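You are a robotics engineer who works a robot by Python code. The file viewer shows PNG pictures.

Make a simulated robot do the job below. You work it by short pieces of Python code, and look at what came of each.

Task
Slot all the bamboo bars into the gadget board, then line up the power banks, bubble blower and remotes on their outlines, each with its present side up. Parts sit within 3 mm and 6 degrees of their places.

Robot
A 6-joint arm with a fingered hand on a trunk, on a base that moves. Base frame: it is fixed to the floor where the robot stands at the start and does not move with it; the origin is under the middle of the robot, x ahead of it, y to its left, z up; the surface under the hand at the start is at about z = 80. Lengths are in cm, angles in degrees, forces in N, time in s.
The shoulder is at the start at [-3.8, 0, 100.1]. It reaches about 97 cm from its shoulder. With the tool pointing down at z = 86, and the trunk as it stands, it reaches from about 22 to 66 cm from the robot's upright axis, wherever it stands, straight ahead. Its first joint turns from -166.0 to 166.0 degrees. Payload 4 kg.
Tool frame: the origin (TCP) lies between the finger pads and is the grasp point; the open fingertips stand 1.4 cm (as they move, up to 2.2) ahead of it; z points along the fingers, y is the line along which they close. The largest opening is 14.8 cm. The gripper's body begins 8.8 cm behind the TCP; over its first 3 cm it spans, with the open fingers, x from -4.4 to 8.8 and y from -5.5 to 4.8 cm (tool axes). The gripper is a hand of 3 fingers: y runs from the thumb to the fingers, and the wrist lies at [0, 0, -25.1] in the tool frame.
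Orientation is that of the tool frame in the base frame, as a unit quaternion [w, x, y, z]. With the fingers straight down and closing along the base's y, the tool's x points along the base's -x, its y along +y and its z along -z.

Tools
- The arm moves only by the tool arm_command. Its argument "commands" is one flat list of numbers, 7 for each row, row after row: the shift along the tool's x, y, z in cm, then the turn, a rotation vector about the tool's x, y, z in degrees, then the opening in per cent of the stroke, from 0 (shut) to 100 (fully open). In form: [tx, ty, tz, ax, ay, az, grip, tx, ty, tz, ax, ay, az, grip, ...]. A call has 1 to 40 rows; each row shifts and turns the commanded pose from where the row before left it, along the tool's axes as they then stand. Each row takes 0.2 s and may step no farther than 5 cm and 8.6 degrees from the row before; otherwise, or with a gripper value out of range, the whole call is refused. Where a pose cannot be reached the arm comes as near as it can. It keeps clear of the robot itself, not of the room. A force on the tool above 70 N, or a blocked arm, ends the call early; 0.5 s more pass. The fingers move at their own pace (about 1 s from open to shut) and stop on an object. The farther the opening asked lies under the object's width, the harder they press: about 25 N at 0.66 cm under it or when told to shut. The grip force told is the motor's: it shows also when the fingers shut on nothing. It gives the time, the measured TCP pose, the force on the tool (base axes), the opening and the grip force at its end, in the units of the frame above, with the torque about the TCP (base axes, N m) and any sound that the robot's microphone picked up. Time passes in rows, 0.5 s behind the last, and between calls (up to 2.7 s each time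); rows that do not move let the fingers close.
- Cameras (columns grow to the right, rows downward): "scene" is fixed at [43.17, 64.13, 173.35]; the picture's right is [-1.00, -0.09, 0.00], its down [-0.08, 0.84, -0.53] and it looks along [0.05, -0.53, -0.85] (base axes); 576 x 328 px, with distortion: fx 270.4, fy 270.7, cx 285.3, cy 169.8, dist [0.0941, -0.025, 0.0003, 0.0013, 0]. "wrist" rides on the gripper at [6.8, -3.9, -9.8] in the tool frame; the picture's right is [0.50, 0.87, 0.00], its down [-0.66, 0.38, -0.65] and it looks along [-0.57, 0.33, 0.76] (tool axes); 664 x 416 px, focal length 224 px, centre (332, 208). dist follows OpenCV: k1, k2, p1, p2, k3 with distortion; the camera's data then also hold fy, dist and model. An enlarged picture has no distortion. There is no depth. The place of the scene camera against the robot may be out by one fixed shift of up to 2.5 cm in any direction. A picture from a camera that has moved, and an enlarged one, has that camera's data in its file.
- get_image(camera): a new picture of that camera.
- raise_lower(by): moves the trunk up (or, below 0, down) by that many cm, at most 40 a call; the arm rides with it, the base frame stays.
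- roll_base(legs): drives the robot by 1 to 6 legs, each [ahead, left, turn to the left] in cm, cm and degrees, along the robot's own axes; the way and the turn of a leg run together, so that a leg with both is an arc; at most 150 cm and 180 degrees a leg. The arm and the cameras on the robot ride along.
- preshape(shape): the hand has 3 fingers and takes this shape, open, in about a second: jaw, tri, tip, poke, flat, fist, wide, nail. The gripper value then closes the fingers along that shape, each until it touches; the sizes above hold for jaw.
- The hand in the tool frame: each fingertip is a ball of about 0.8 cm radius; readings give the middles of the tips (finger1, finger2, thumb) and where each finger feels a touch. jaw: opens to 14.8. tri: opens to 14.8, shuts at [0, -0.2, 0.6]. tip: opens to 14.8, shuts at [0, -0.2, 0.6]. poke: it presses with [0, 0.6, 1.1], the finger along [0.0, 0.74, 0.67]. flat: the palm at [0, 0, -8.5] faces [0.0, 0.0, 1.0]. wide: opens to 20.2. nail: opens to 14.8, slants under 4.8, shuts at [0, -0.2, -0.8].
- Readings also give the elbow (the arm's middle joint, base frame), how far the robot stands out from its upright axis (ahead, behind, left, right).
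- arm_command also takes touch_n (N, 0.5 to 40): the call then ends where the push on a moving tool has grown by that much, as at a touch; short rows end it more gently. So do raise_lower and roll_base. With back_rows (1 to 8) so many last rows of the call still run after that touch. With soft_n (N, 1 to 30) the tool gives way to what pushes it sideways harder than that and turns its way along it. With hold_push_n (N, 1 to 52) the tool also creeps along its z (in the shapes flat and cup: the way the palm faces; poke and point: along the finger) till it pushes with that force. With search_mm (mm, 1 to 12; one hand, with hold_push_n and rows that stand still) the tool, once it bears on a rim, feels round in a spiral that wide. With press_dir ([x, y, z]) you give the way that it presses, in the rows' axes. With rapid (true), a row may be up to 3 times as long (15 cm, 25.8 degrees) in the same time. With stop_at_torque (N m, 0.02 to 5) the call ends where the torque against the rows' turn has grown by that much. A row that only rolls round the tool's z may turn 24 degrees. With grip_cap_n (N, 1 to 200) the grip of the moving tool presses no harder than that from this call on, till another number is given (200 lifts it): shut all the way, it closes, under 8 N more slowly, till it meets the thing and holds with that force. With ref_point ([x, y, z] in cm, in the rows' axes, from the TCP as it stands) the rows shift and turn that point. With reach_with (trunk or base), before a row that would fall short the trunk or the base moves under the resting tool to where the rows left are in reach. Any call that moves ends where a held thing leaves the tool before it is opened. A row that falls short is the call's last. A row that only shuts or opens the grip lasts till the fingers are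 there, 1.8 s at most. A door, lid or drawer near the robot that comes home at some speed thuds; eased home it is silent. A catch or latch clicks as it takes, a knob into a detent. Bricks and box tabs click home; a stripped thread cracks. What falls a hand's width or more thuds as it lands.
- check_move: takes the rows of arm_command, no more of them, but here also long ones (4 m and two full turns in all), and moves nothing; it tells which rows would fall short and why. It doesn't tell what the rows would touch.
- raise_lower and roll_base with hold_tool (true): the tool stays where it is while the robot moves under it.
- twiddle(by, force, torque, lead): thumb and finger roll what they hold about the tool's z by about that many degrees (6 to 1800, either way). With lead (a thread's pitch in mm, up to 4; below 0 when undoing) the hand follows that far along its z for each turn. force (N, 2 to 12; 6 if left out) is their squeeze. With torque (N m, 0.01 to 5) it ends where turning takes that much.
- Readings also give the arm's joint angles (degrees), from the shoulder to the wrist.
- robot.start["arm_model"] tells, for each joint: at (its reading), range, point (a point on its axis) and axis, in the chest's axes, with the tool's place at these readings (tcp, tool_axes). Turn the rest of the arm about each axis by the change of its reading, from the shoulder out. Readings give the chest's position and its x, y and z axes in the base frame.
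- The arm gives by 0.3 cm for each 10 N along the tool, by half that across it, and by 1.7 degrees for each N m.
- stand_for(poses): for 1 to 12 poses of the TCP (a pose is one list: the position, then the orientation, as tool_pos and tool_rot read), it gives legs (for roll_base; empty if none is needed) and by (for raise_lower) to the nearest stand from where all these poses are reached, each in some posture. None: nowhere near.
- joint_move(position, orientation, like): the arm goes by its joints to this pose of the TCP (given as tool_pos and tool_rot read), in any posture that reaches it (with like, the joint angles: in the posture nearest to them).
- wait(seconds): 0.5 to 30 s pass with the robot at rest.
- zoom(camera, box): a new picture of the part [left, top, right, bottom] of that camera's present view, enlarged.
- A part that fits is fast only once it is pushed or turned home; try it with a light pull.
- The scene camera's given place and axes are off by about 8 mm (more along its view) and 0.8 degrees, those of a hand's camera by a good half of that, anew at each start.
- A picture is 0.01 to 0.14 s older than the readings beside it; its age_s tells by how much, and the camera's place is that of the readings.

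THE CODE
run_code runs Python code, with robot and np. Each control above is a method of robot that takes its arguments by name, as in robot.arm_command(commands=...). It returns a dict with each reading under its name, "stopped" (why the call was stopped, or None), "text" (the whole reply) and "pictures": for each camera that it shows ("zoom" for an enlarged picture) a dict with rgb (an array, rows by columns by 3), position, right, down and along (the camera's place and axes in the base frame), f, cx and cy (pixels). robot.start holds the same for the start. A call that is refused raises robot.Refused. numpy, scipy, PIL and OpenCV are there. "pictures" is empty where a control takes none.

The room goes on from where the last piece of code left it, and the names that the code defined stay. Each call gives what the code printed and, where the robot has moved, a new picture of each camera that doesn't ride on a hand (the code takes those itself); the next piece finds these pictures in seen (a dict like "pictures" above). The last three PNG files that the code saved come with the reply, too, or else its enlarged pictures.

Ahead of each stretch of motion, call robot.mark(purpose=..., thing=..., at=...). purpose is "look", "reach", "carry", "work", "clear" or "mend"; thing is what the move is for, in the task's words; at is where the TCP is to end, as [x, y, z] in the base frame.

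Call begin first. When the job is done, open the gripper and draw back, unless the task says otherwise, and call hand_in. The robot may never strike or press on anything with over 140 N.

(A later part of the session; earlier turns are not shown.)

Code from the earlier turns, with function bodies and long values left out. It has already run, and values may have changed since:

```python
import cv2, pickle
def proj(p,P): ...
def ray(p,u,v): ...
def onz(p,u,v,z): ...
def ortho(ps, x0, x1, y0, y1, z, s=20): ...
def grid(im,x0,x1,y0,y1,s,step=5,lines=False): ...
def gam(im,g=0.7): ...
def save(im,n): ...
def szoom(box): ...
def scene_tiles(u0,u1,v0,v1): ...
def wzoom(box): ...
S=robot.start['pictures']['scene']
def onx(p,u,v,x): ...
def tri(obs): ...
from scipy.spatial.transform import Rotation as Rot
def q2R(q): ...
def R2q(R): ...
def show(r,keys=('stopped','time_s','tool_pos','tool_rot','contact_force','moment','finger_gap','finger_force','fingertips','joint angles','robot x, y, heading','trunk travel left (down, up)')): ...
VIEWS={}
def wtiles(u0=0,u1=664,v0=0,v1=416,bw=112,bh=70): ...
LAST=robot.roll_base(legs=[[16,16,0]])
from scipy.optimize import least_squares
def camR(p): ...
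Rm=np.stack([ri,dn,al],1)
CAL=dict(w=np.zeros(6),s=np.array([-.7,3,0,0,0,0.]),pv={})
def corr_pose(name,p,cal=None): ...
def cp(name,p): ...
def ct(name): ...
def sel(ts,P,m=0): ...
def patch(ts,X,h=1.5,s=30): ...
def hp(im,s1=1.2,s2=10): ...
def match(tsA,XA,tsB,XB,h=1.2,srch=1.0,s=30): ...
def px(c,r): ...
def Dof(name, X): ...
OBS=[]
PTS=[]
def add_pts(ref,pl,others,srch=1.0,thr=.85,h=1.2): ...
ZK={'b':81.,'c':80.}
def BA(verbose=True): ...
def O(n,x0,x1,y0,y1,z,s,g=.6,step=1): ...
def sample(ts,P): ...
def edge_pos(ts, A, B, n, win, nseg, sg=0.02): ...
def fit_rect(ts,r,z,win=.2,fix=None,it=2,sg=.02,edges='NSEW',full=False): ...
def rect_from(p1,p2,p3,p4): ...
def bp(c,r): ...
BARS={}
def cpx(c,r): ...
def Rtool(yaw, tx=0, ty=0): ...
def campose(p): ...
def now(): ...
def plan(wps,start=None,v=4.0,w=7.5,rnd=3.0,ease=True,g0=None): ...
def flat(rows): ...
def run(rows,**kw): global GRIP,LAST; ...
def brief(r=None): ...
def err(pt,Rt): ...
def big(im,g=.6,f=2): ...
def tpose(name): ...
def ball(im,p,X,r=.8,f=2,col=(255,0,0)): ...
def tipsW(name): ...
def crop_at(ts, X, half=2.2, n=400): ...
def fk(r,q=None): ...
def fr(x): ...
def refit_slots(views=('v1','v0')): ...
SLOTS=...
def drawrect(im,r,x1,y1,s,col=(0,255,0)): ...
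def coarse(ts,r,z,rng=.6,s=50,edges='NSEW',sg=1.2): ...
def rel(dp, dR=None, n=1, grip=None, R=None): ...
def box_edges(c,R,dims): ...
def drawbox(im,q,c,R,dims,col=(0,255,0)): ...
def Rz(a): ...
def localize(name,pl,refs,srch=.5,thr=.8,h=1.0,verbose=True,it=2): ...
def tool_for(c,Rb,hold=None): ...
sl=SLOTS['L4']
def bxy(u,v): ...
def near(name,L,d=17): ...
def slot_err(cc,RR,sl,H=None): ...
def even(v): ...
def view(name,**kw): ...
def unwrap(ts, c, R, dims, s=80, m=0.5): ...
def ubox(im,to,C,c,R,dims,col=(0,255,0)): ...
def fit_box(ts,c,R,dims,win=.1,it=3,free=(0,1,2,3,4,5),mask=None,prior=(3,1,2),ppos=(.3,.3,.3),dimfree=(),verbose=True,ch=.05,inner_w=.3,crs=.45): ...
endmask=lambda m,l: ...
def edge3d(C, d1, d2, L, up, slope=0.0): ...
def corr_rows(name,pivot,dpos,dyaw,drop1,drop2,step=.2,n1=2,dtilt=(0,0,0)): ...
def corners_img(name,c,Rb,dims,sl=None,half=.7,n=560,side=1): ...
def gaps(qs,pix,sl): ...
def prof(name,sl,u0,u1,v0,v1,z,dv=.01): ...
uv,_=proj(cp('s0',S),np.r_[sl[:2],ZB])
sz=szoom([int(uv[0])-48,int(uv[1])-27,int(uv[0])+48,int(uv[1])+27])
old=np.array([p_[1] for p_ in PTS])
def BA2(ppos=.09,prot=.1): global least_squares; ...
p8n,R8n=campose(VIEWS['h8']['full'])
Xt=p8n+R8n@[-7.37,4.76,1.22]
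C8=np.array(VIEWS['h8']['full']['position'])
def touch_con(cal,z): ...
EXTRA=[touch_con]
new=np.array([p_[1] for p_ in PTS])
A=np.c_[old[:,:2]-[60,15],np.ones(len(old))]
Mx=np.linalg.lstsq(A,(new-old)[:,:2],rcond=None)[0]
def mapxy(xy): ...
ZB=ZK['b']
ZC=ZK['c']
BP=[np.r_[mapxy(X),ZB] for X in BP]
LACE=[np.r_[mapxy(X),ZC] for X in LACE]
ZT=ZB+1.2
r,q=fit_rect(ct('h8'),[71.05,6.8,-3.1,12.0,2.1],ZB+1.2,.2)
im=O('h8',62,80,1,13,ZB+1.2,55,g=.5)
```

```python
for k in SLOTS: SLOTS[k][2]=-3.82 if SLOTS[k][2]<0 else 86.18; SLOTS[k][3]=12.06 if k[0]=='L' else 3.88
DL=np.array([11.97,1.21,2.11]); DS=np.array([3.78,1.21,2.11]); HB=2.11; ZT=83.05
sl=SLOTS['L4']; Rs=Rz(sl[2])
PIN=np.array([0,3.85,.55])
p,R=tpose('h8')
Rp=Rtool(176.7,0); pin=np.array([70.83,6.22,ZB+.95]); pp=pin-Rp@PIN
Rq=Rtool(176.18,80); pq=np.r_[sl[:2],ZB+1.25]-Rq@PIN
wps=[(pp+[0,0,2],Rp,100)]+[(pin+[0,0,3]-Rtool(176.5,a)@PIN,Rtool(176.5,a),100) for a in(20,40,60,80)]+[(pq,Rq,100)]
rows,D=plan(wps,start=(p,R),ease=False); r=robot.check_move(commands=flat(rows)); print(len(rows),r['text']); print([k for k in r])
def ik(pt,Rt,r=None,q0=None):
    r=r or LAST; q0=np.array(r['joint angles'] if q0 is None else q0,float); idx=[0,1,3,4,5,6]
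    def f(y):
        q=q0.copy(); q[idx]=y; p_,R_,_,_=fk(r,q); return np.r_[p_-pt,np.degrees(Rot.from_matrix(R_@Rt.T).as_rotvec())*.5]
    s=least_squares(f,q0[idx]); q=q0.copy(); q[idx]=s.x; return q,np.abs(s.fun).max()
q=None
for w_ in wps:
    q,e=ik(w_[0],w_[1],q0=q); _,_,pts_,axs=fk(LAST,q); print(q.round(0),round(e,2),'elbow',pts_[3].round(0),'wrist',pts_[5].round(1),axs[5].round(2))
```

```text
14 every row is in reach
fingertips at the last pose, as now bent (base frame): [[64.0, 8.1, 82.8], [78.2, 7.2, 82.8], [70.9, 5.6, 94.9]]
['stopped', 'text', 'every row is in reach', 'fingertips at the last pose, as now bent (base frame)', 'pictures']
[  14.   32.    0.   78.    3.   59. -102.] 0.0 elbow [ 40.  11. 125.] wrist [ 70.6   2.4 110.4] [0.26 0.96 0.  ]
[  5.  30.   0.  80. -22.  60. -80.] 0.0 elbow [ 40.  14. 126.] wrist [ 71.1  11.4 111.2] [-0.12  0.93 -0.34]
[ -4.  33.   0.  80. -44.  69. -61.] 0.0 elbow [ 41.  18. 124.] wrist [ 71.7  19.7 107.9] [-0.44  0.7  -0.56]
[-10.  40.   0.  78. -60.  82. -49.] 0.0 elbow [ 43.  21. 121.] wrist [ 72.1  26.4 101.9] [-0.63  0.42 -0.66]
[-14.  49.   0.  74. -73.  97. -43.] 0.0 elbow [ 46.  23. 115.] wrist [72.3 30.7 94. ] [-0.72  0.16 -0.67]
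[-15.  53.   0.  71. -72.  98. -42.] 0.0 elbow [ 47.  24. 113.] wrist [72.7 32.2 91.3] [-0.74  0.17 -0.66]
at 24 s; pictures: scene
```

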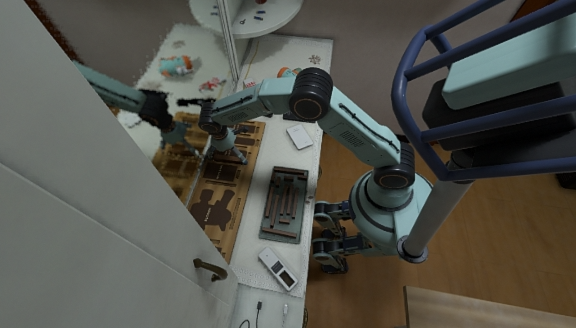

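```python
robot.mark(purpose='mend',thing='tipped bamboo bar',at=pp.round(1).tolist())
pA=pp+[-2.5,0,3.2]
rows,D=plan([(p+[0,0,2.2],R,100,1.5),(pA,Rp,100,2)],start=(p,R),rnd=1.5)
run(rows); brief()
LAST=robot.preshape(shape='wide'); GRIP=100; brief()
rows,D=plan([(pp+[0,0,2.0],Rp,77,1.2)],start=(pA,Rp),rnd=1.5)
run(rows+[[0]*6+[77]]); brief()
view('m1'); localize('m1',near('m1',BP),['v1','v0','s0'],thr=.85,h=.9)
p,R=tpose('m1'); print('track',(p-pp-[0,0,2]).round(3),np.degrees(Rot.from_matrix(R@Rp.T).as_rotvec()).round(2))
r,q=fit_rect(ct('m1'),[70.87,6.74,-3.3,11.97,2.11],ZB+1.21,.15); print(r,q)
tw=tipsW('m1'); out=[]
for i in(0,1,2):
    q=crop_at(ct('m1'),tw[i],half=2.5,n=400); im=gam(q['rgb'],.5).copy(); ball(im,q,tw[i],f=1); out.append(im)
save(np.hstack(out),'a.png'); save(big(VIEWS['m1']['full']['rgb']),'b.png')
```

```text
t 24.8 stop None p [68.15  2.27 86.59] F [0.4, -0.1, 0.1] M [0.02, -0.05, 0.02] gap 14.81 ff 0.1 tips [[7.17, 4.14, 0.53], [-7.12, 4.13, 0.57], [0.01, -8.15, 0.59]] {}
t 25.7 stop None p [68.17  2.29 86.6 ] F [0.0, 0.0, 0.3] M [0.01, 0.01, 0.05] gap 20.23 ff 0.0 tips [[9.52, 5.45, -1.07], [-9.45, 5.41, -1.11], [0.01, -10.87, -1.4]] {}
t 27.2 stop None p [70.58  2.32 85.34] F [-0.1, 0.2, 0.0] M [0.01, 0.04, -0.02] gap 15.75 ff 0.1 tips [[7.42, 4.25, 0.4], [-7.41, 4.34, 0.38], [-0.05, -8.76, 0.39]] {}
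m1 n 20 corr [ 0.029  0.095 -0.074 -0.029 -0.087  0.082] rms 0.009
track [ 0.012  0.047 -0.074] [-0.42 -0.22  0.15]
[70.89894787  6.72099397 -3.05833318 11.94333329  2.10270926] {'N': 1.0, 'S': 1.0, 'E': 0.6, 'W': 1.0}
at 27 s; pictures: scene, a.png, b.png
```

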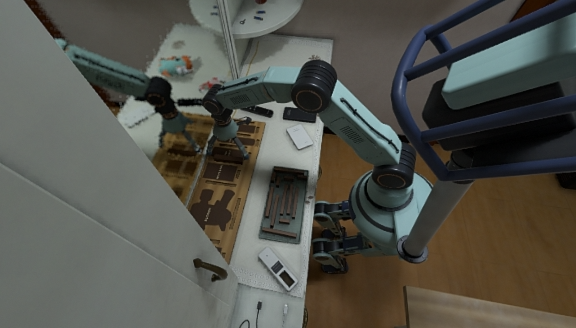

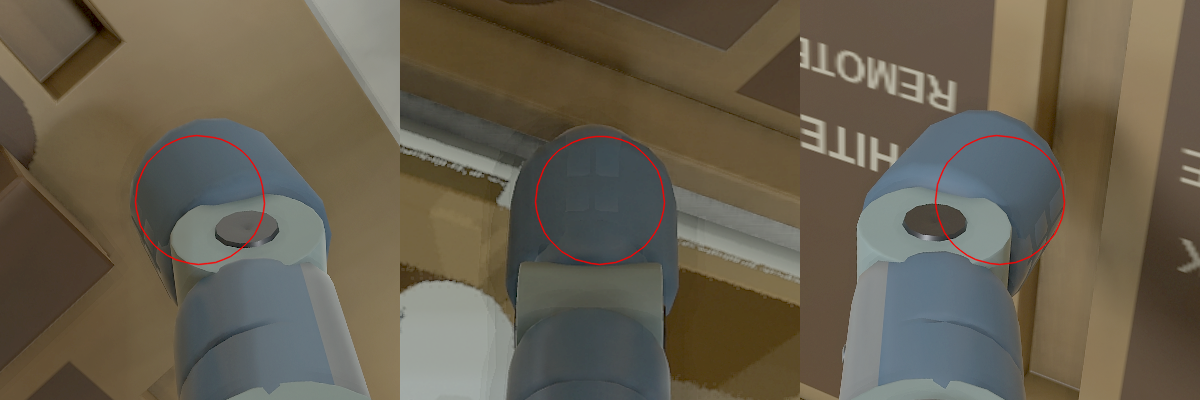

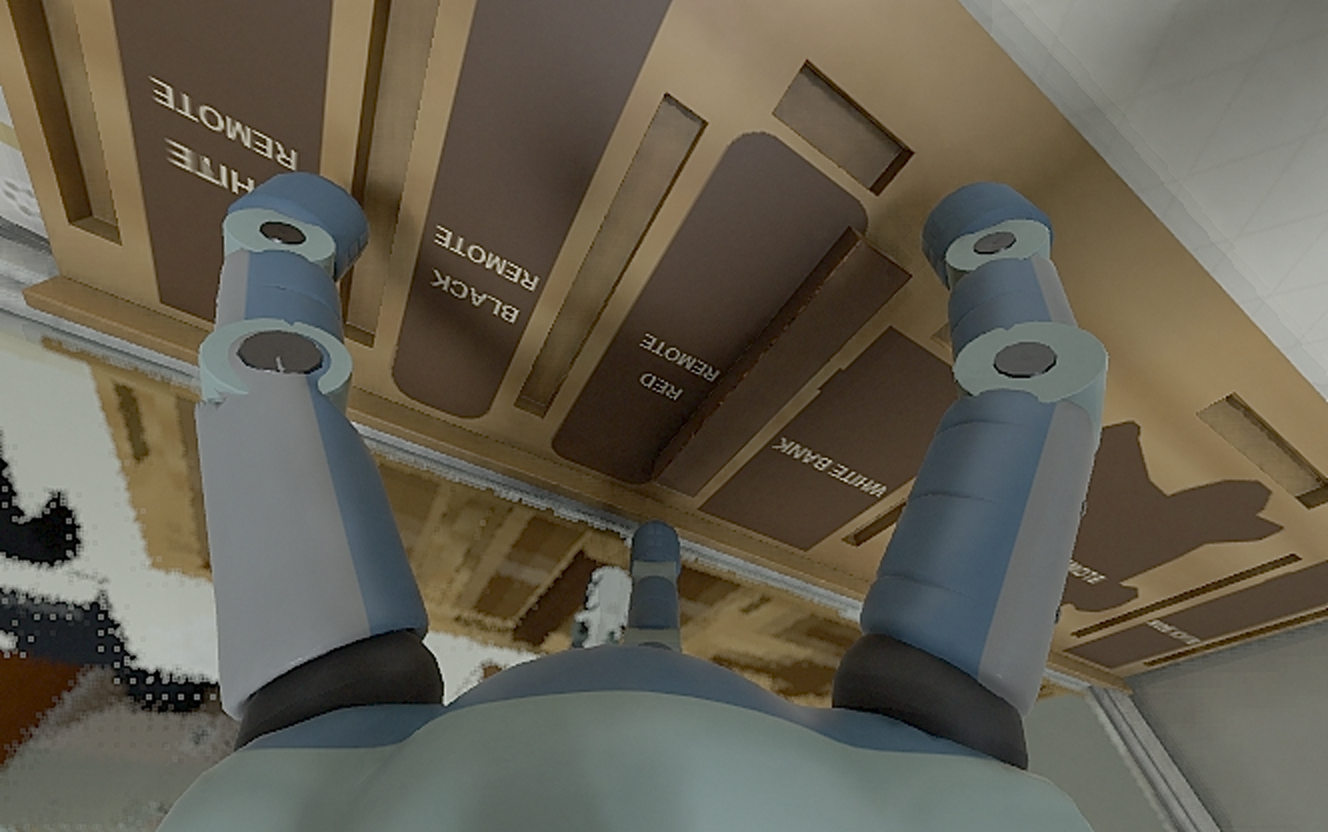

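```python
lb=r.copy(); Rl=Rz(lb[2]); Rp=Rtool(180+lb[2],0)
pp=np.r_[lb[:2],ZB+1.52]+Rl@[0,-1.055+.6-3.92,0]
rows,D=plan([(pp+[0,0,1.3],Rp,73,.5),(pp,Rp,73,.35)],start=(p,R),rnd=1)
run(rows,touch_n=3); brief()
if LAST['stopped'] is None:
    run([[0]*6+[66]]); brief()
view('m2'); localize('m2',near('m2',BP),['v1','v0','s0'],thr=.85,h=.9)
p,R=tpose('m2'); print('track',(p-pp).round(3),np.degrees(Rot.from_matrix(R@Rp.T).as_rotvec()).round(2))
r,q=fit_rect(ct('m2'),lb,ZB+1.21,.25,fix=True,edges='EW'); print(r,q, 'in tool',R.T@(np.r_[r[:2],ZB+.6]-p))
c=np.r_[r[:2],ZB+.605]; Rb=Rz(r[2]+180); DLY=DL[[0,2,1]]
im,to=unwrap(ct('m2'),c,Rb,DLY,s=90); ubox(im,to,ct('m2')[0]['position'],c,Rb,DLY); save(im,'a.png')
```

```text
t 28.9 stop None p [70.68  2.3  83.45] F [0.3, -0.2, 0.4] M [-0.01, 0.0, -0.01] gap 14.8 ff 0.1 tips [[7.04, 4.13, 0.59], [-7.15, 4.12, 0.61], [0.01, -8.15, 0.62]] {}
t 30.6 stop None p [70.68  2.32 83.43] F [0.5, 0.2, -0.7] M [-0.02, -0.02, 0.01] gap 13.04 ff 0.0 tips [[6.7, 3.72, 0.49], [-6.73, 3.7, 0.47], [0.0, -7.87, 0.46]] {'touch': [[5.99, 3.71, 0.37], [-6.07, 3.68, 0.49], None]}
m2 n 20 corr [-0.046  0.059 -0.023  0.017  0.02   0.   ] rms 0.009
track [-0.045  0.027  0.032] [ 0.01 -0.12 -0.11]
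[70.90502013  6.83469121 -3.40351113 11.94333329  2.1024703 ] {'E': 0.2, 'W': 1.0} in tool [-0.03600996  4.46428772  0.95299267]
at 31 s; pictures: scene, a.png
```

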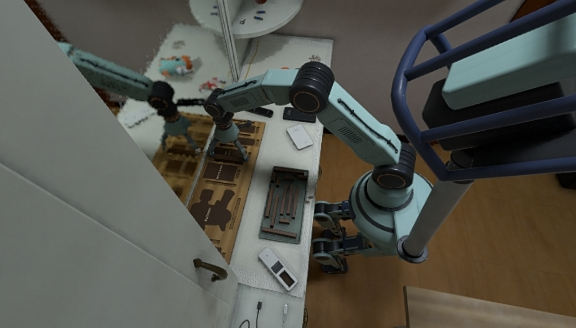

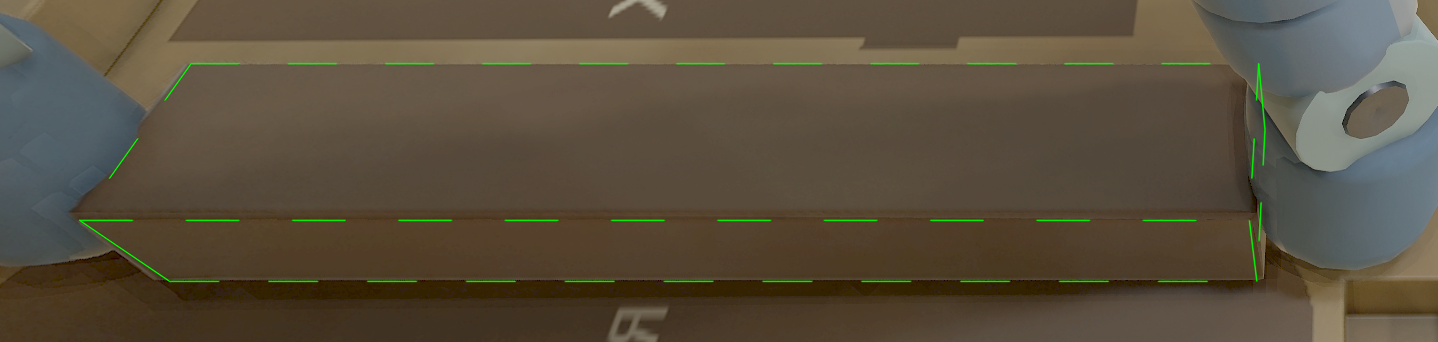

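```python
ts=ct('m2')
cc,RR,dd=fit_box(ts,np.array([70.88,6.65,ZB+.78]),Rb,DLY,mask=lambda m,l: not(abs(l[0])>5.9 and l[2]>0.1 and l[1]>-.5),prior=(5,.5,1),ch=.035,crs=0.2,inner_w=1,win=.1)
print(cc.round(3),'in tool',(R.T@(cc-p)).round(3),np.degrees(Rot.from_matrix(Rb.T@RR).as_rotvec()).round(2))
im,to=unwrap(ts,cc,RR,DLY,s=90); ubox(im,to,ts[0]['position'],cc,RR,DLY); save(im,'a.png')
```

```text
edges {(0, -1, 1): '17/17', (0, 1, -1): '17/17', (0, 1, 1): '16/17', (1, -1, 1): '1/1', (1, 1, -1): '1/4', (2, -1, 1): '0/2', (2, 1, -1): '1/4'}
[70.842  6.772 82.553] in tool [0.023 4.398 0.851] [-0.55  0.22 -0.13]
at 31 s; pictures: a.png
```

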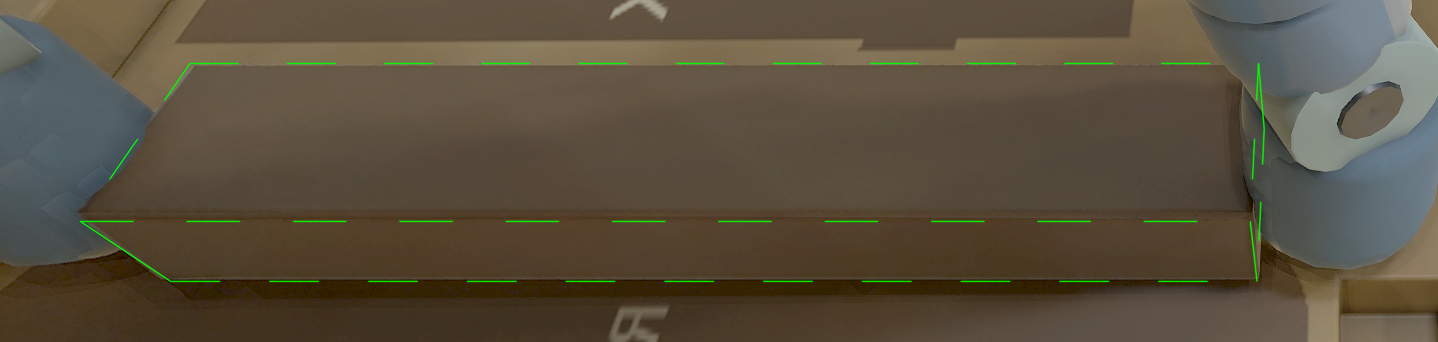

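```python
hc=R.T@(cc-p); hR=R.T@RR@Rot.from_euler('x',90,degrees=True).as_matrix()
print(hR.round(2))
if hR[1,2]>0: hR=hR@Rot.from_euler('x',180,degrees=True).as_matrix()
HOLD=(hc,hR,DL); print(hR.round(2))
def barR(roll): return Rz(sl[2]+180)@Rot.from_euler('x',roll,degrees=True).as_matrix()
wps=[]
for k,a in enumerate((-90,-75,-60,-45,-30,-15,-8)):
    t=k/6; cpos=(1-t)*cc+t*np.r_[sl[:2],0]; cpos[2]=ZB+[1.3,1.7,1.9,1.9,1.85,1.75,1.65][k]; cpos[1]-=.14*t
    pt,Rt=tool_for(cpos,barR(a)); wps.append((pt,Rt,66,1.5))
print([np.degrees(np.arccos(-w_[1][2,2])).round(0) for w_ in wps],[w_[1][:,2].round(2) for w_ in wps[-1:]])
rows,D=plan(wps,start=(p,R),rnd=1.5,w=6); print(len(rows),robot.check_move(commands=flat(rows))['text'])
```

```text
[[ 1.    0.   -0.01]
 [ 0.01 -0.01  1.  ]
 [ 0.   -1.   -0.01]]
[[ 1.   -0.    0.01]
 [ 0.01  0.01 -1.  ]
 [ 0.    1.    0.01]]
[np.float64(1.0), np.float64(16.0), np.float64(31.0), np.float64(46.0), np.float64(61.0), np.float64(76.0), np.float64(83.0)] [array([-0.07, -0.99, -0.13])]
15 every row is in reach
fingertips at the last pose, as now bent (base frame): [[64.5, 8.3, 84.0], [77.8, 7.5, 83.8], [71.2, 6.3, 95.4]]
at 31 s; pictures: scene
```

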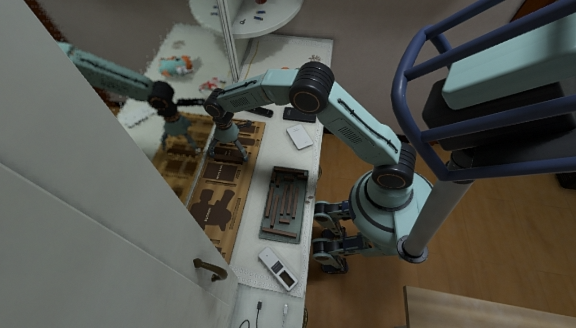

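```python
pt,Rt=wps[-1][:2]
robot.mark(purpose='mend',thing='tipped bamboo bar',at=pt.round(1).tolist())
run(rows); brief()
view('m3'); localize('m3',near('m3',BP),['v1','v0','s0'],thr=.85,h=.9)
p,R=tpose('m3'); print('track',(p-pt).round(3),np.degrees(Rot.from_matrix(R@Rt.T).as_rotvec()).round(2))
ts=ct('m3'); c=p+R@HOLD[0]; Rb=R@HOLD[1]
im,to=unwrap(ts,c,Rb,DL,s=90); ubox(im,to,ts[0]['position'],c,Rb,DL); ubox(im,to,ts[0]['position'],np.r_[sl[:2],ZB],Rz(sl[2]),(sl[3],sl[4],1e-4),(255,0,0)); save(im,'a.png'); save(big(VIEWS['m3']['full']['rgb']),'b.png')
```

```text
t 34.3 stop None p [71.31  7.9  87.97] F [0.0, 0.0, -0.1] M [-0.02, -0.01, -0.02] gap 13.33 ff 0.1 tips [[6.65, 3.67, 0.61], [-6.65, 3.65, 0.67], [0.0, -7.42, 0.54]] {'touch': [[5.99, 3.61, 0.42], [-5.97, 3.71, 0.47], None]}
m3 n 11 corr [-0.129  0.025 -0.089  0.034  0.264 -0.097] rms 0.013
track [ 0.014  0.074 -0.121] [ 0.18  0.57 -0.18]
at 34 s; pictures: scene, a.png, b.png
```

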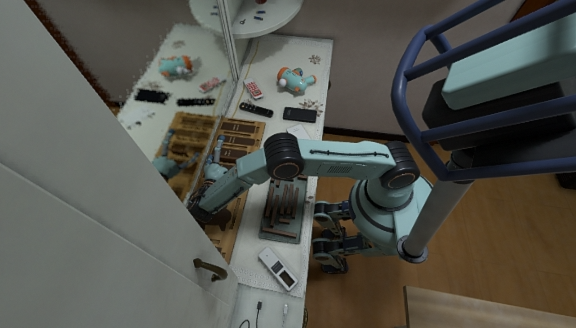

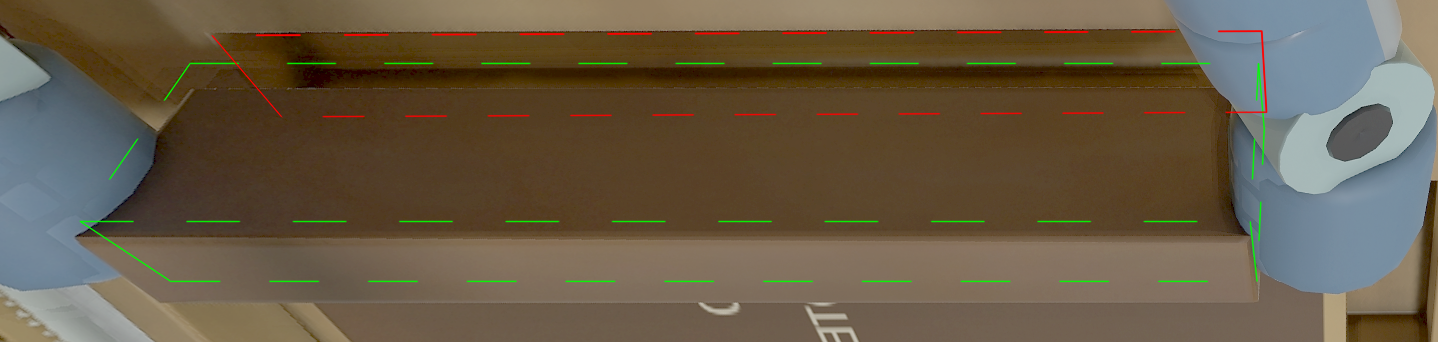

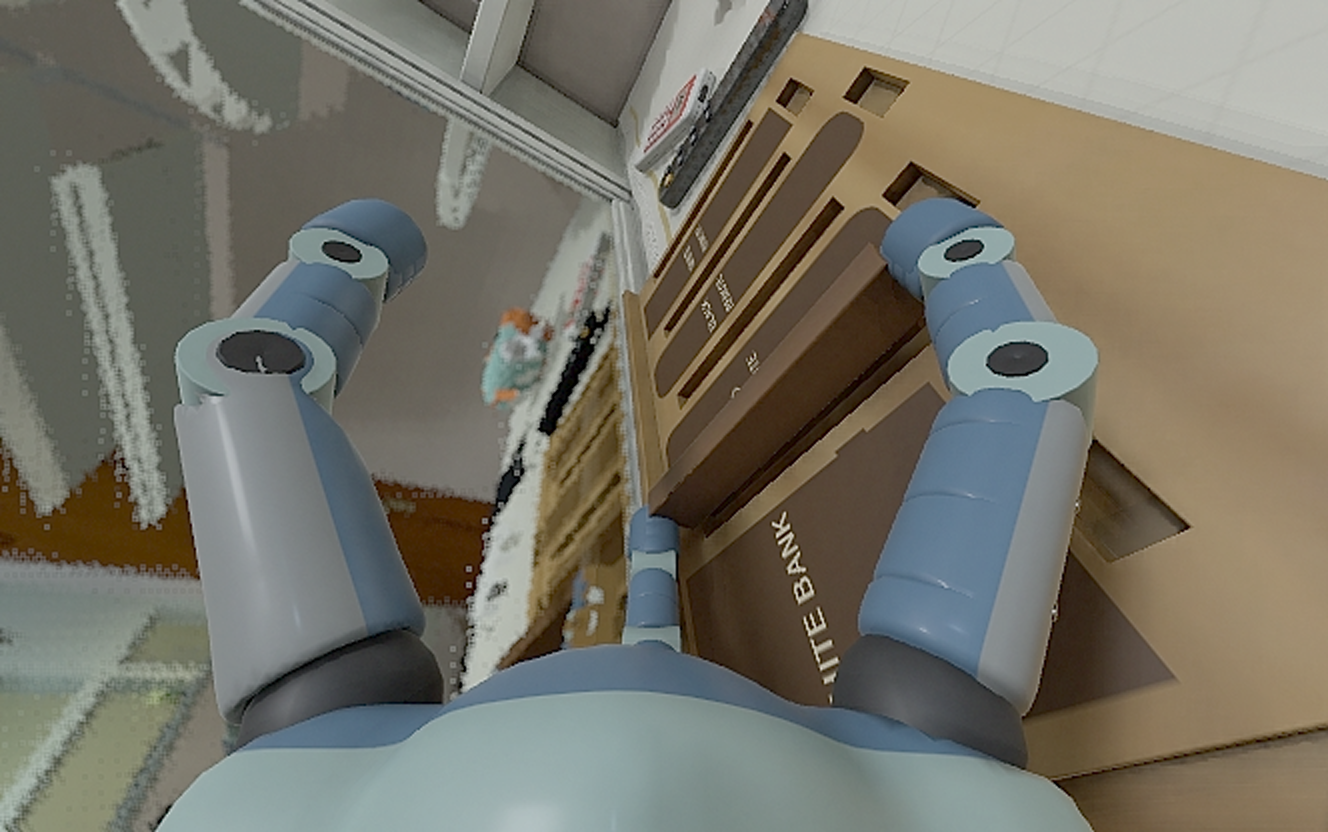

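```python
def cimg(name,Xs,half=.6,n=360):
    ts=ct(name); row=[];qs=[]
    for X in Xs:
        q=crop_at(ts,X,half=half,n=n); im=gam(q['rgb'],.4).copy(); im=cv2.normalize(im,None,0,255,cv2.NORM_MINMAX); cv2.drawMarker(im,(n//2,n//2),(0,255,0),cv2.MARKER_CROSS,7); qs.append(q); row.append(im)
    return np.hstack(row),qs
c1=p+R@(HOLD[0]+[0,-.24,.1])
cc,RR,dd=fit_box(ts,c1,Rb,DL,mask=lambda m,l: not(abs(l[0])>5.9 and (R.T@(m-p))[2]<.9 and (R.T@(m-p))[1]<4.7),prior=(5,.7,.7),ch=.035,crs=0.15,inner_w=1,win=.1)
print('in tool',(R.T@(cc-p)).round(3),[a.round(3) for a in slot_err(cc,RR,sl,dd[2])])
Xs=[cc+RR@(DL/2*s_) for s_ in([-1,1,1],[1,1,1],[-1,-1,-1])]+[np.r_[sl[:2],ZB]+Rs@[6.03,.65,0]]
im,qs=cimg('m3',Xs); save(im,'b.png')
im,to=unwrap(ts,cc,RR,DL,s=90); ubox(im,to,ts[0]['position'],cc,RR,DL); ubox(im,to,ts[0]['position'],np.r_[sl[:2],ZB],Rz(sl[2]),(sl[3],sl[4],1e-4),(255,0,0)); save(im,'a.png')
for u0 in(-4,0,3):
    v,I=prof('m3',sl,u0,u0+1,.55,.8,ZB); print(u0,v[np.argmax(np.diff(np.log(I.sum(1))))]+.005)
```

```text
edges {(0, -1, -1): '15/17', (0, -1, 1): '16/17', (0, 1, 1): '14/17', (1, -1, 1): '2/2', (1, 1, -1): '0/4', (2, -1, -1): '1/1', (2, 1, 1): '2/4'}
in tool [-0.023  4.102  0.845] [array([-0.004, -0.034,  0.769]), array([ 2.893,  1.486, -1.357])]
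-4 0.6850000000000002
0 0.6850000000000002
3 0.6850000000000002
at 34 s; pictures: b.png, a.png
```

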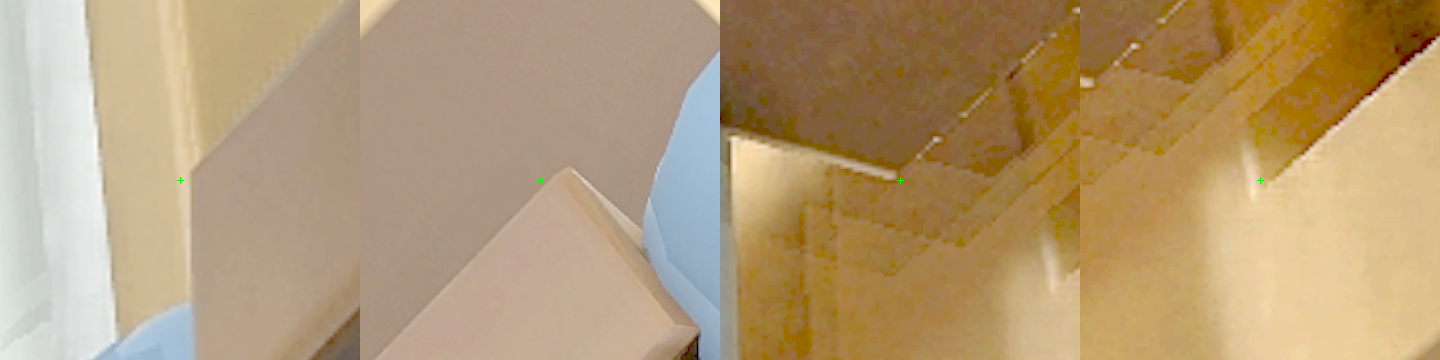

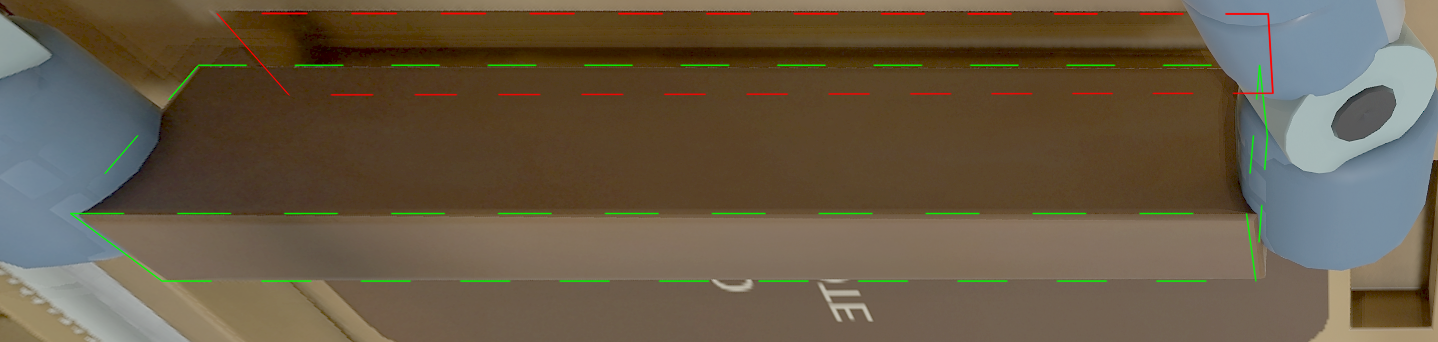

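```python
def pose_from(C,rays,locs,c0,R0,prior=(6,.25,.25),sig=.008,lines=None):
    def pose(x): return c0+x[:3],R0@Rot.from_rotvec(np.radians(x[3:])).as_matrix()
    def f(x):
        c_,R_=pose(x); r=[np.cross(c_+R_@l-C,d)/sig for d,l in zip(rays,locs)]
        return np.concatenate(r+[x[3:]/np.array(prior),x[:3]/.5])
    s=least_squares(f,np.zeros(6)); print('res',np.abs(s.fun[:-6]).max().round(1)); return pose(s.x)
hh=DL/2-.012
rays=[ray(qs[0],190.5,174.5),ray(qs[1],210.5,166.5),ray(qs[2],179.5,180.5)]
cc,RR=pose_from(ts[0]['position'],rays,[hh*s_ for s_ in([-1,1,1],[1,1,1],[-1,-1,-1])],c1,Rb)
print('in tool',(R.T@(cc-p)).round(3),[a.round(3) for a in slot_err(cc,RR,sl,DL[2])])
im,to=unwrap(ts,cc,RR,DL,s=90); ubox(im,to,ts[0]['position'],cc,RR,DL); ubox(im,to,ts[0]['position'],np.r_[sl[:2],ZB],Rz(sl[2]),(sl[3],sl[4],1e-4),(255,0,0)); save(im,'a.png')
print('slot corner',(Rs.T@(onz(qs[3],178,192,ZB)-np.r_[sl[:2],ZB])).round(3))
for k in('L3','S3'): print(k,(fit_rect(ct('m3'),SLOTS[k],ZB,.12)[0]-SLOTS[k]).round(3))
```

```text
res 0.1
in tool [0.067 4.149 0.902] [array([-0.077, -0.061,  0.717]), array([ 4.173,  0.501, -0.246])]
slot corner [6.053 0.684 0.   ]
L3 [ 0.     0.013  0.036 -0.018 -0.15 ]
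S3 [ 0.083  0.107 -0.952  0.079 -0.085]
at 34 s; pictures: a.png
```

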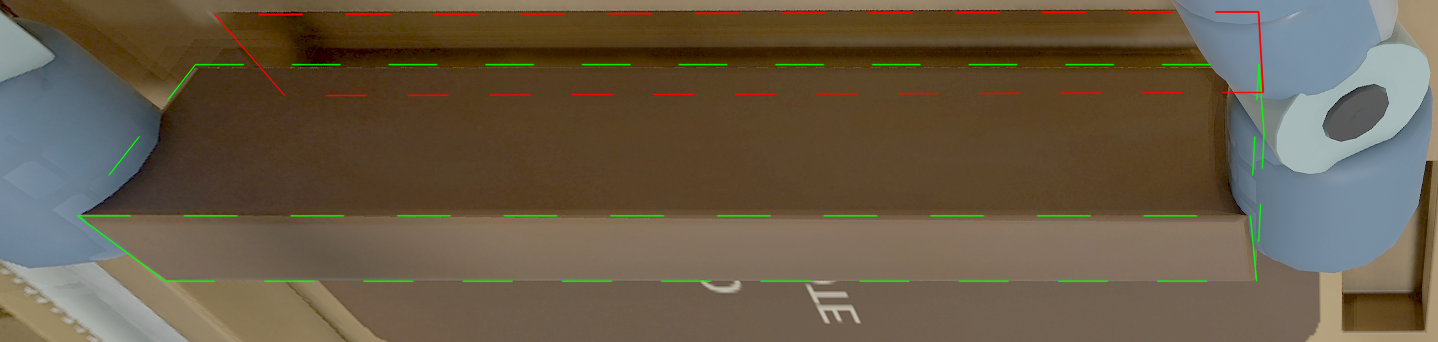

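```python
HOLD=(R.T@(cc-p),R.T@RR,DL)
bot=cc-RR[:,2]*DL[2]/2
rows,pe,Re=corr_rows('m3',bot,Rs@[.09,.08,0],.22,.3,.95,n1=2,dtilt=-.35*Rs[:,1])
run(rows,touch_n=2.5); brief()
view('m4'); localize('m4',near('m4',BP),['v1','v0','s0'],thr=.85,h=.9)
p,R=tpose('m4'); print('track',(p-pe).round(3),np.degrees(Rot.from_matrix(R@Re.T).as_rotvec()).round(2))
ts=ct('m4'); c=p+R@HOLD[0]; Rb=R@HOLD[1]; print([a.round(3) for a in slot_err(c,Rb,sl,DL[2])])
im,to=unwrap(ts,c,Rb,DL,s=90); ubox(im,to,ts[0]['position'],c,Rb,DL); ubox(im,to,ts[0]['position'],np.r_[sl[:2],ZB],Rz(sl[2]),(sl[3],sl[4],1e-4),(255,0,0)); save(im,'a.png')
im,qs=cimg('m4',[np.r_[sl[:2],ZB]+Rs@[u,.65,0] for u in(6.03,0,-4.5)],n=450); save(im,'b.png')
```

```text
t 36.4 stop stopped in row 7: the force on the tool changed by as much as was asked; the commanded pose now lies on the row's line, as far along as the tool got p [71.22  7.98 86.9 ] F [-0.1, 0.1, -0.8] M [-0.01, 0.0, -0.01] gap 13.35 ff 0.1 tips [[6.59, 3.78, 0.62], [-6.48, 3.74, 0.65], [0.0, -7.42, 0.54]] {'touch': [[5.93, 3.72, 0.41], [-5.98, 3.81, 0.47], None]}
m4 n 17 corr [ 0.063  0.02   0.058  0.046  0.243 -0.08 ] rms 0.011
track [0.042 0.002 0.324] [ 0.06 -0.16  0.35]
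[array([ 0.071,  0.031, -0.209]), array([4.248, 0.014, 0.338])]
at 36 s; pictures: scene, a.png, b.png
```

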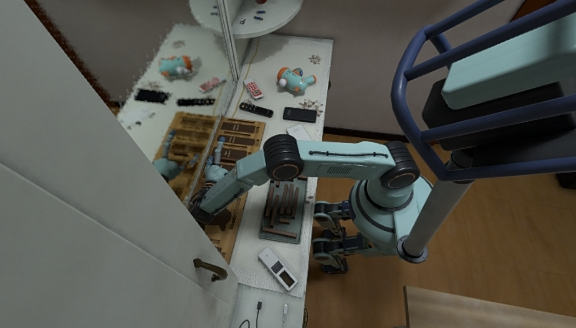

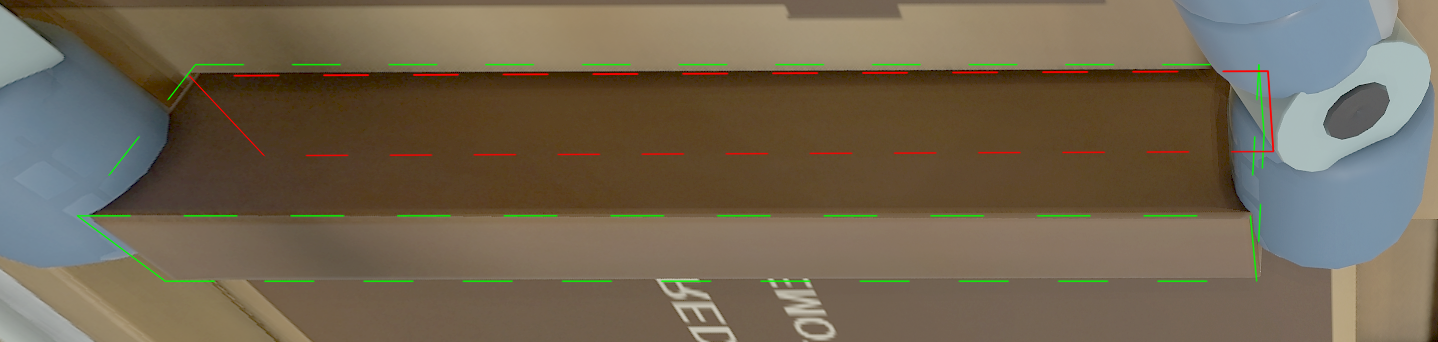

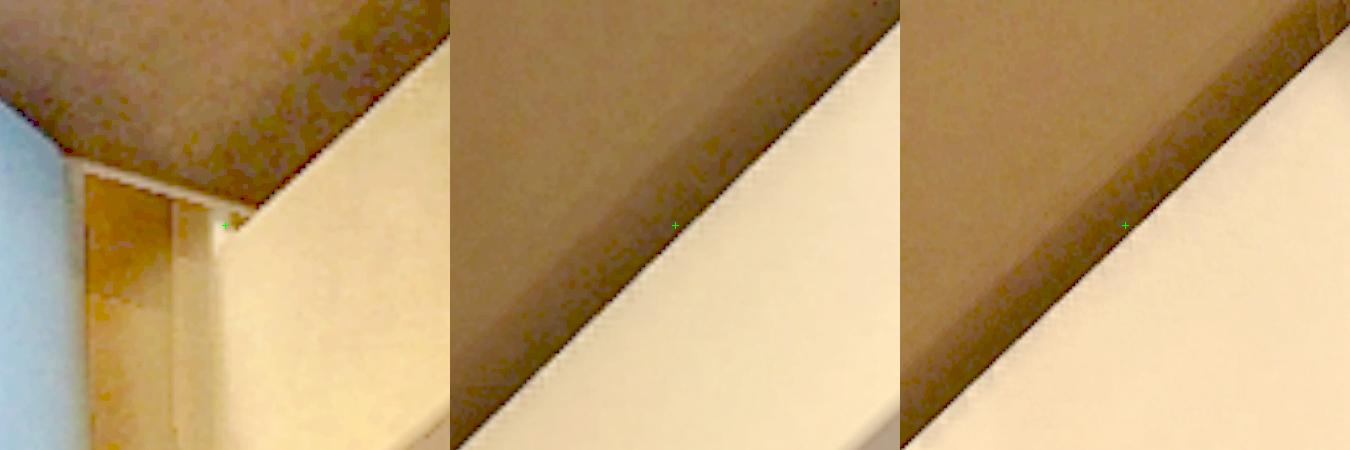

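```python
robot.mark(purpose='clear',thing='long bamboo bar',at=(p+[0,0,.5]).round(1).tolist())
rows=rel([0,0,.25],None,1,73,R=R)+rel([-.15,0,.25],None,1,77,R=R)+[[0]*6+[77]]*3
run(rows); brief()
view('m5'); localize('m5',near('m5',BP),['v1','v0','s0'],thr=.85,h=.9)
p,R=tpose('m5'); ts=ct('m5'); c=np.r_[sl[:2],ZB-.77+DL[2]/2]; Rb=Rz(sl[2]+180)
im,to=unwrap(ts,c,Rb,DL,s=90); ubox(im,to,ts[0]['position'],c,Rb,DL); ubox(im,to,ts[0]['position'],np.r_[sl[:2],ZB],Rz(sl[2]),(sl[3],sl[4],1e-4),(255,0,0)); save(im,'a.png')
```

```text
t 37.9 stop None p [71.08  8.01 87.52] F [-0.8, -0.7, -0.5] M [0.0, -0.04, 0.02] gap 15.33 ff 0.0 tips [[7.36, 4.33, 0.38], [-7.32, 4.33, 0.37], [-0.02, -8.54, 0.39]] {}
m5 n 15 corr [ 0.07  -0.088 -0.059 -0.051  0.163 -0.078] rms 0.011
at 38 s; pictures: scene, a.png
```

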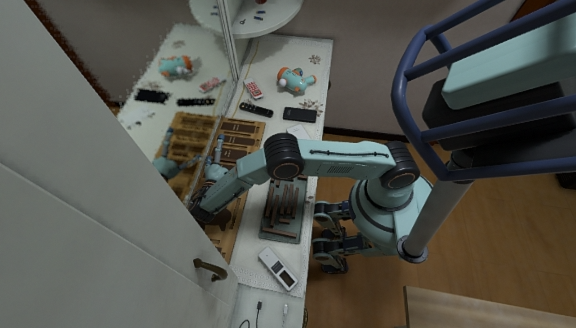

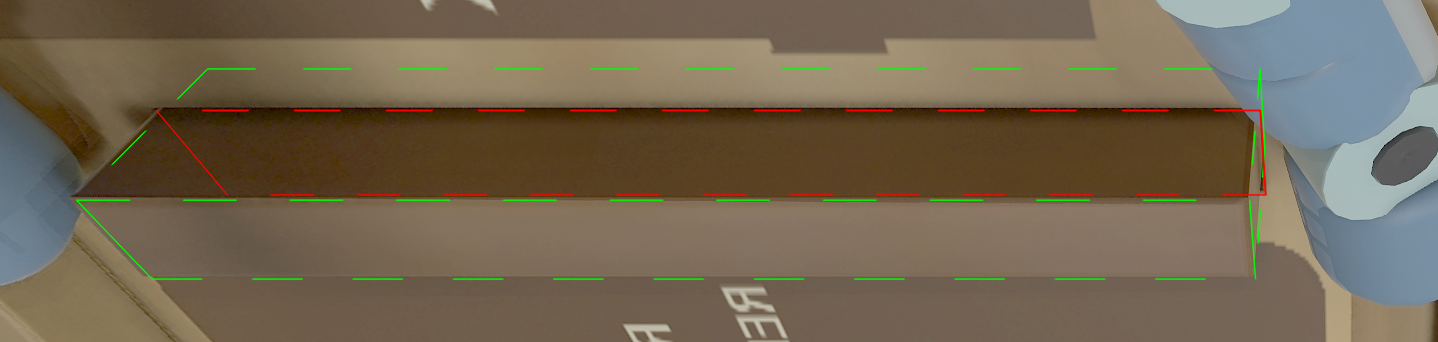

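```python
DONE={'L4'}
def refit_bar(k,views,z=None,verbose=True):
    b_=BARS[k]; o=[]
    for n in views:
        c2,R2,d2=fit_box(ct(n),[b_[0],b_[1],ZT-HB/2],Rz(b_[2]),DL if k[0]!='s' else DS,free=(0,1,5),verbose=False,crs=0,ch=.035,inner_w=1,win=.12)
        o.append([c2[0],c2[1],Rot.from_matrix(R2).as_euler('ZYX',degrees=True)[0]])
    o=np.array(o)
    if verbose: print(k,(o-b_[:3]).round(2).tolist())
    return np.median(o,0)
for k in BARS:
    if k=='F': continue
    BARS[k][:3]=refit_bar(k,('v0','v1','s0')); BARS[k][3]=DL[0] if k[0]!='s' else DS[0]
def tips_at(g):
    r=g*.202/2+.8; z=np.interp(r,[.8,3,5,7.4,8.2,8.6,10.9],[.6,1.2,1.3,.6,.6,.38,-1.3]); return np.array([[.866*r,.5*r,z],[-.866*r,.5*r,z],[0,-r,z]])
def clear_report(D):
    out=[]
    for d in D:
        R_=Rot.from_quat(d[3:7]).as_matrix(); t=d[:3]+tips_at(d[7])@R_.T; w_=d[:3]-25.1*R_[:,2]; cam=d[:3]+R_@[7.5,-4.3,-10.4]
        out.append([*d[:3],t[:,2].min()-.9,t[:,0].max()+1.2,*w_,cam[0],cam[1],cam[2]])
    print('tcp | lowest tip, farthest tip | wrist | cam'); print(np.array(out).round(1))
def pinch_pose(b,tilt,yaw_ref,ytool=3.88,ztop=.22):
    yaw=b[2]+180*np.round((yaw_ref-b[2])/180); Rg=Rtool(yaw,tilt)
    return np.array([b[0],b[1],ZT-(.6-ztop)])-Rg@[0,ytool,.6],Rg
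pg,Rg=pinch_pose(BARS['E'],-2.5,90,3.95)
p,R=tpose('m5')
Rmid=Rtool(150,45)
rows,D=plan([(p+[-.3,0,2.5],R,77,1.5),(np.array([60,12,93.]),Rmid,77),(pg+[0,0,5],Rg,75),(pg+[0,0,2.6],Rg,75,2)],start=(p,R),rnd=2)
print(len(rows),robot.check_move(commands=flat(rows))['text']); clear_report(D[::2])
# wrist at the wall slot
s7=SLOTS['L7']; R7=Rtool(180+s7[2],-2.5); p7=np.r_[s7[:2],ZB+1.3]-R7@[0,3.75,.6]; q,e=ik(p7,R7,q0=[-25,35,0,70,0,60,-70]); _,_,pts_,axs=fk(LAST,q); nW=Rz(s7[2])[:,1]
ca=abs(axs[5]@nW); print(q.round(0),e,'wrist to wall',1.33-(p7-25.1*R7[:,2]-np.r_[s7[:2],0])@nW,'cyl',4.15*ca+4.6*np.sqrt(1-ca*ca),'rounded',2.85*ca+3.3*np.sqrt(1-ca*ca)+1.3)
```

```text
A [[-0.08, -0.06, 0.05], [-0.05, -0.04, 0.03], [-0.06, 0.01, 0.03]]
B [[-0.05, -0.08, 0.12], [-0.05, -0.07, 0.08], [-0.04, -0.06, 0.04]]
C [[-0.02, -0.05, 0.23], [-0.02, -0.03, 0.17], [-0.01, -0.03, 0.21]]
D [[0.0, -0.05, 0.09], [0.01, -0.04, 0.03], [0.01, -0.02, 0.08]]
E [[-0.01, -0.04, 0.12], [-0.02, -0.03, 0.02], [-0.01, -0.01, 0.11]]
G [[-0.0, -0.01, -0.11], [-0.0, -0.01, -0.07], [0.02, 0.01, 0.09]]
H [[0.01, 0.0, -0.22], [-0.07, 0.01, -0.2], [0.03, 0.01, -0.13]]
s1 [[-0.01, -0.06, -0.36], [-0.01, -0.06, -0.17], [0.0, -0.04, -0.12]]
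s2 [[0.01, 0.01, 0.16], [0.02, 0.02, 0.15], [0.02, 0.01, 0.6]]
s3 [[0.06, 0.05, -0.81], [0.06, 0.06, -0.43], [0.06, 0.03, -0.7]]
s4 [[-0.04, -0.01, 0.54], [-0.03, 0.01, 0.12], [-0.02, -0.02, 0.23]]
s5 [[0.02, -0.03, 0.51], [0.02, -0.03, 0.33], [0.02, -0.02, 0.88]]
21 every row is in reach
fingertips at the last pose, as now bent (base frame): [[44.3, 30.9, 85.5], [43.4, 16.1, 85.5], [31.0, 24.3, 84.9]]
tcp | lowest tip, farthest tip | wrist | cam
[[ 71.1   7.9  87.4  82.2  79.7  72.7  32.7  90.8  64.3  18.1  93.2]
 [ 70.8   7.9  89.5  84.3  79.4  72.4  32.7  93.   64.   18.1  95.3]
 [ 67.8   9.   90.8  85.5  76.6  72.1  32.5  98.5  61.9  18.9  97.9]
 [ 64.4  10.4  91.8  86.7  73.3  71.2  31.  104.3  59.3  19.4 100.4]
 [ 60.9  11.7  92.7  88.3  69.9  69.5  28.3 109.5  56.4  19.5 102.8]
 [ 57.2  13.6  92.3  88.   66.2  66.1  26.7 111.8  52.8  21.2 102.7]
 [ 53.3  15.9  91.4  87.3  62.1  61.5  25.6 113.   49.   23.4 101.7]
 [ 49.5  18.1  90.5  86.8  57.5  56.1  24.6 113.8  45.1  25.7 100.8]
 [ 45.7  20.3  89.6  86.7  52.7  49.8  23.9 114.1  41.3  28.   99.8]
 [ 41.8  22.5  88.6  86.7  47.6  42.8  23.7 113.7  37.5  30.3  98.9]
 [ 39.5  23.9  86.6  84.8  45.4  38.4  23.9 111.7  35.3  31.6  96.8]]
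[-26.  48.   0.  51.  -3.  70. -59.] 3.1307934023061534e-10 wrist to wall 6.197449086221105 cyl 5.924531830071026 rounded 5.441129997991238
at 38 s; pictures: scene
```

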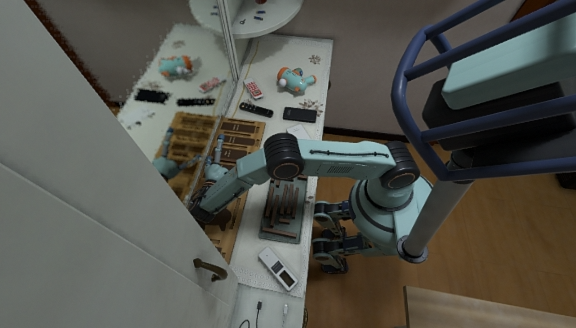

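```python
def loc(name,verbose=True,**kw):
    view(name,**kw); L=near(name,BP); L2=near(name,LACE); pv=None
    refs=['v1','v0','s0']+(['v2'] if VIEWS[name]['full']['position'][0]<52 else [])
    if len(L)+len(L2)>=3: pv=localize(name,(L2+L)[:34],refs,thr=.85,h=.9,verbose=verbose)
    return tpose(name)
def trk(p,R,pt,Rt): print('track',(p-pt).round(3),np.degrees(Rot.from_matrix(R@Rt.T).as_rotvec()).round(2))
def showbar(name,c,Rb,dims,sl=None,s=90,box=True):
    ts=ct(name); im,to=unwrap(ts,c,Rb,dims,s=s)
    if box: ubox(im,to,ts[0]['position'],c,Rb,dims)
    if sl is not None: ubox(im,to,ts[0]['position'],np.r_[sl[:2],ZB],Rz(sl[2]),(sl[3],sl[4],1e-4),(255,0,0))
    return im
robot.mark(purpose='reach',thing='long bamboo bar',at=pg.round(1).tolist())
run(rows); brief()
p,R=loc('e1'); trk(p,R,pg+[0,0,2.6],Rg)
print(refit_bar('E',['e1']),refit_bar('D',['e1']))
b_=BARS['E']; save(showbar('e1',np.r_[b_[:2],ZT-HB/2],Rz(b_[2]),DL),'a.png')
```

```text
t 42.5 stop None p [39.59 23.77 85.66] F [0.0, -0.3, -0.3] M [0.04, -0.01, -0.03] gap 14.9 ff 0.1 tips [[7.27, 4.22, 0.49], [-7.29, 4.2, 0.43], [-0.01, -8.37, 0.46]] {}
e1 n 8 corr [ 0.034  0.102  0.18  -0.047 -0.018  0.054] rms 0.004
track [0.097 0.007 0.146] [-0.3   0.07 -0.  ]
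E [[0.11, -0.07, 0.22]]
D [[0.23, 0.1, -1.43]]
[43.60957687 23.53664305 86.65680988] [45.77930615 22.44270218 85.847794  ]
at 42 s; pictures: scene, a.png
```

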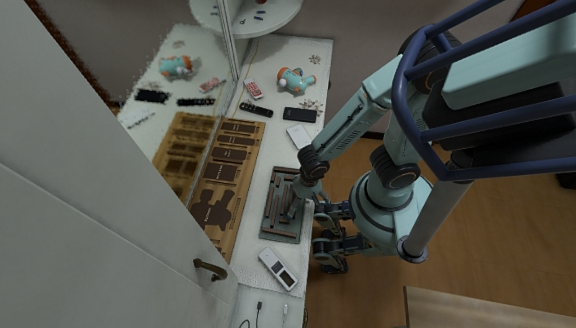

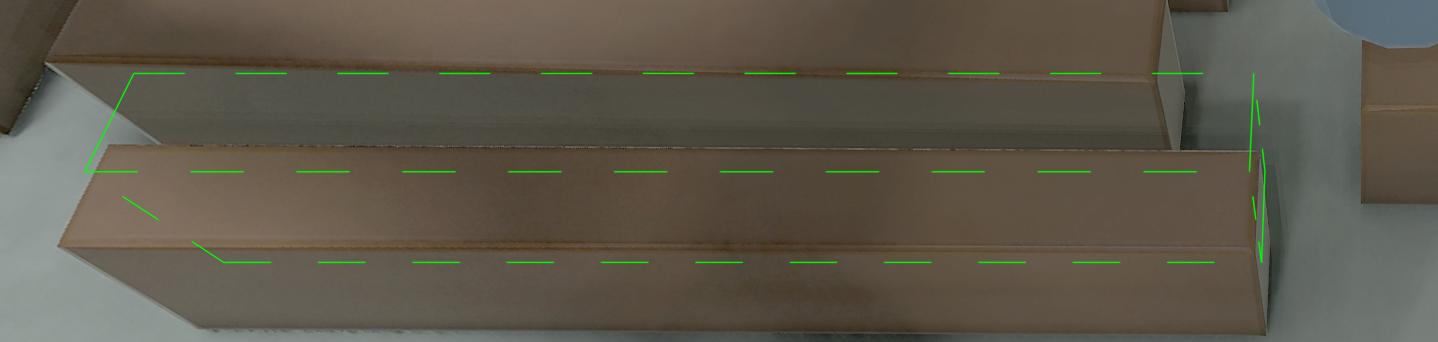

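```python
def sview(name,boxes): VIEWS[name]=dict(full=S,tiles=[szoom(b) for b in boxes],r=LAST)
sview('s2',[[240,155,336,209],[240,195,336,249]])
ims=[]
for n in('e1','s2'):
    im=O(n,38,56,7,39,ZT,36)
    for k in BARS: drawrect(im,BARS[k],56,39,36)
    ims.append(im)
save(np.vstack(ims),'a.png')
```

```text
at 42 s; pictures: a.png
```

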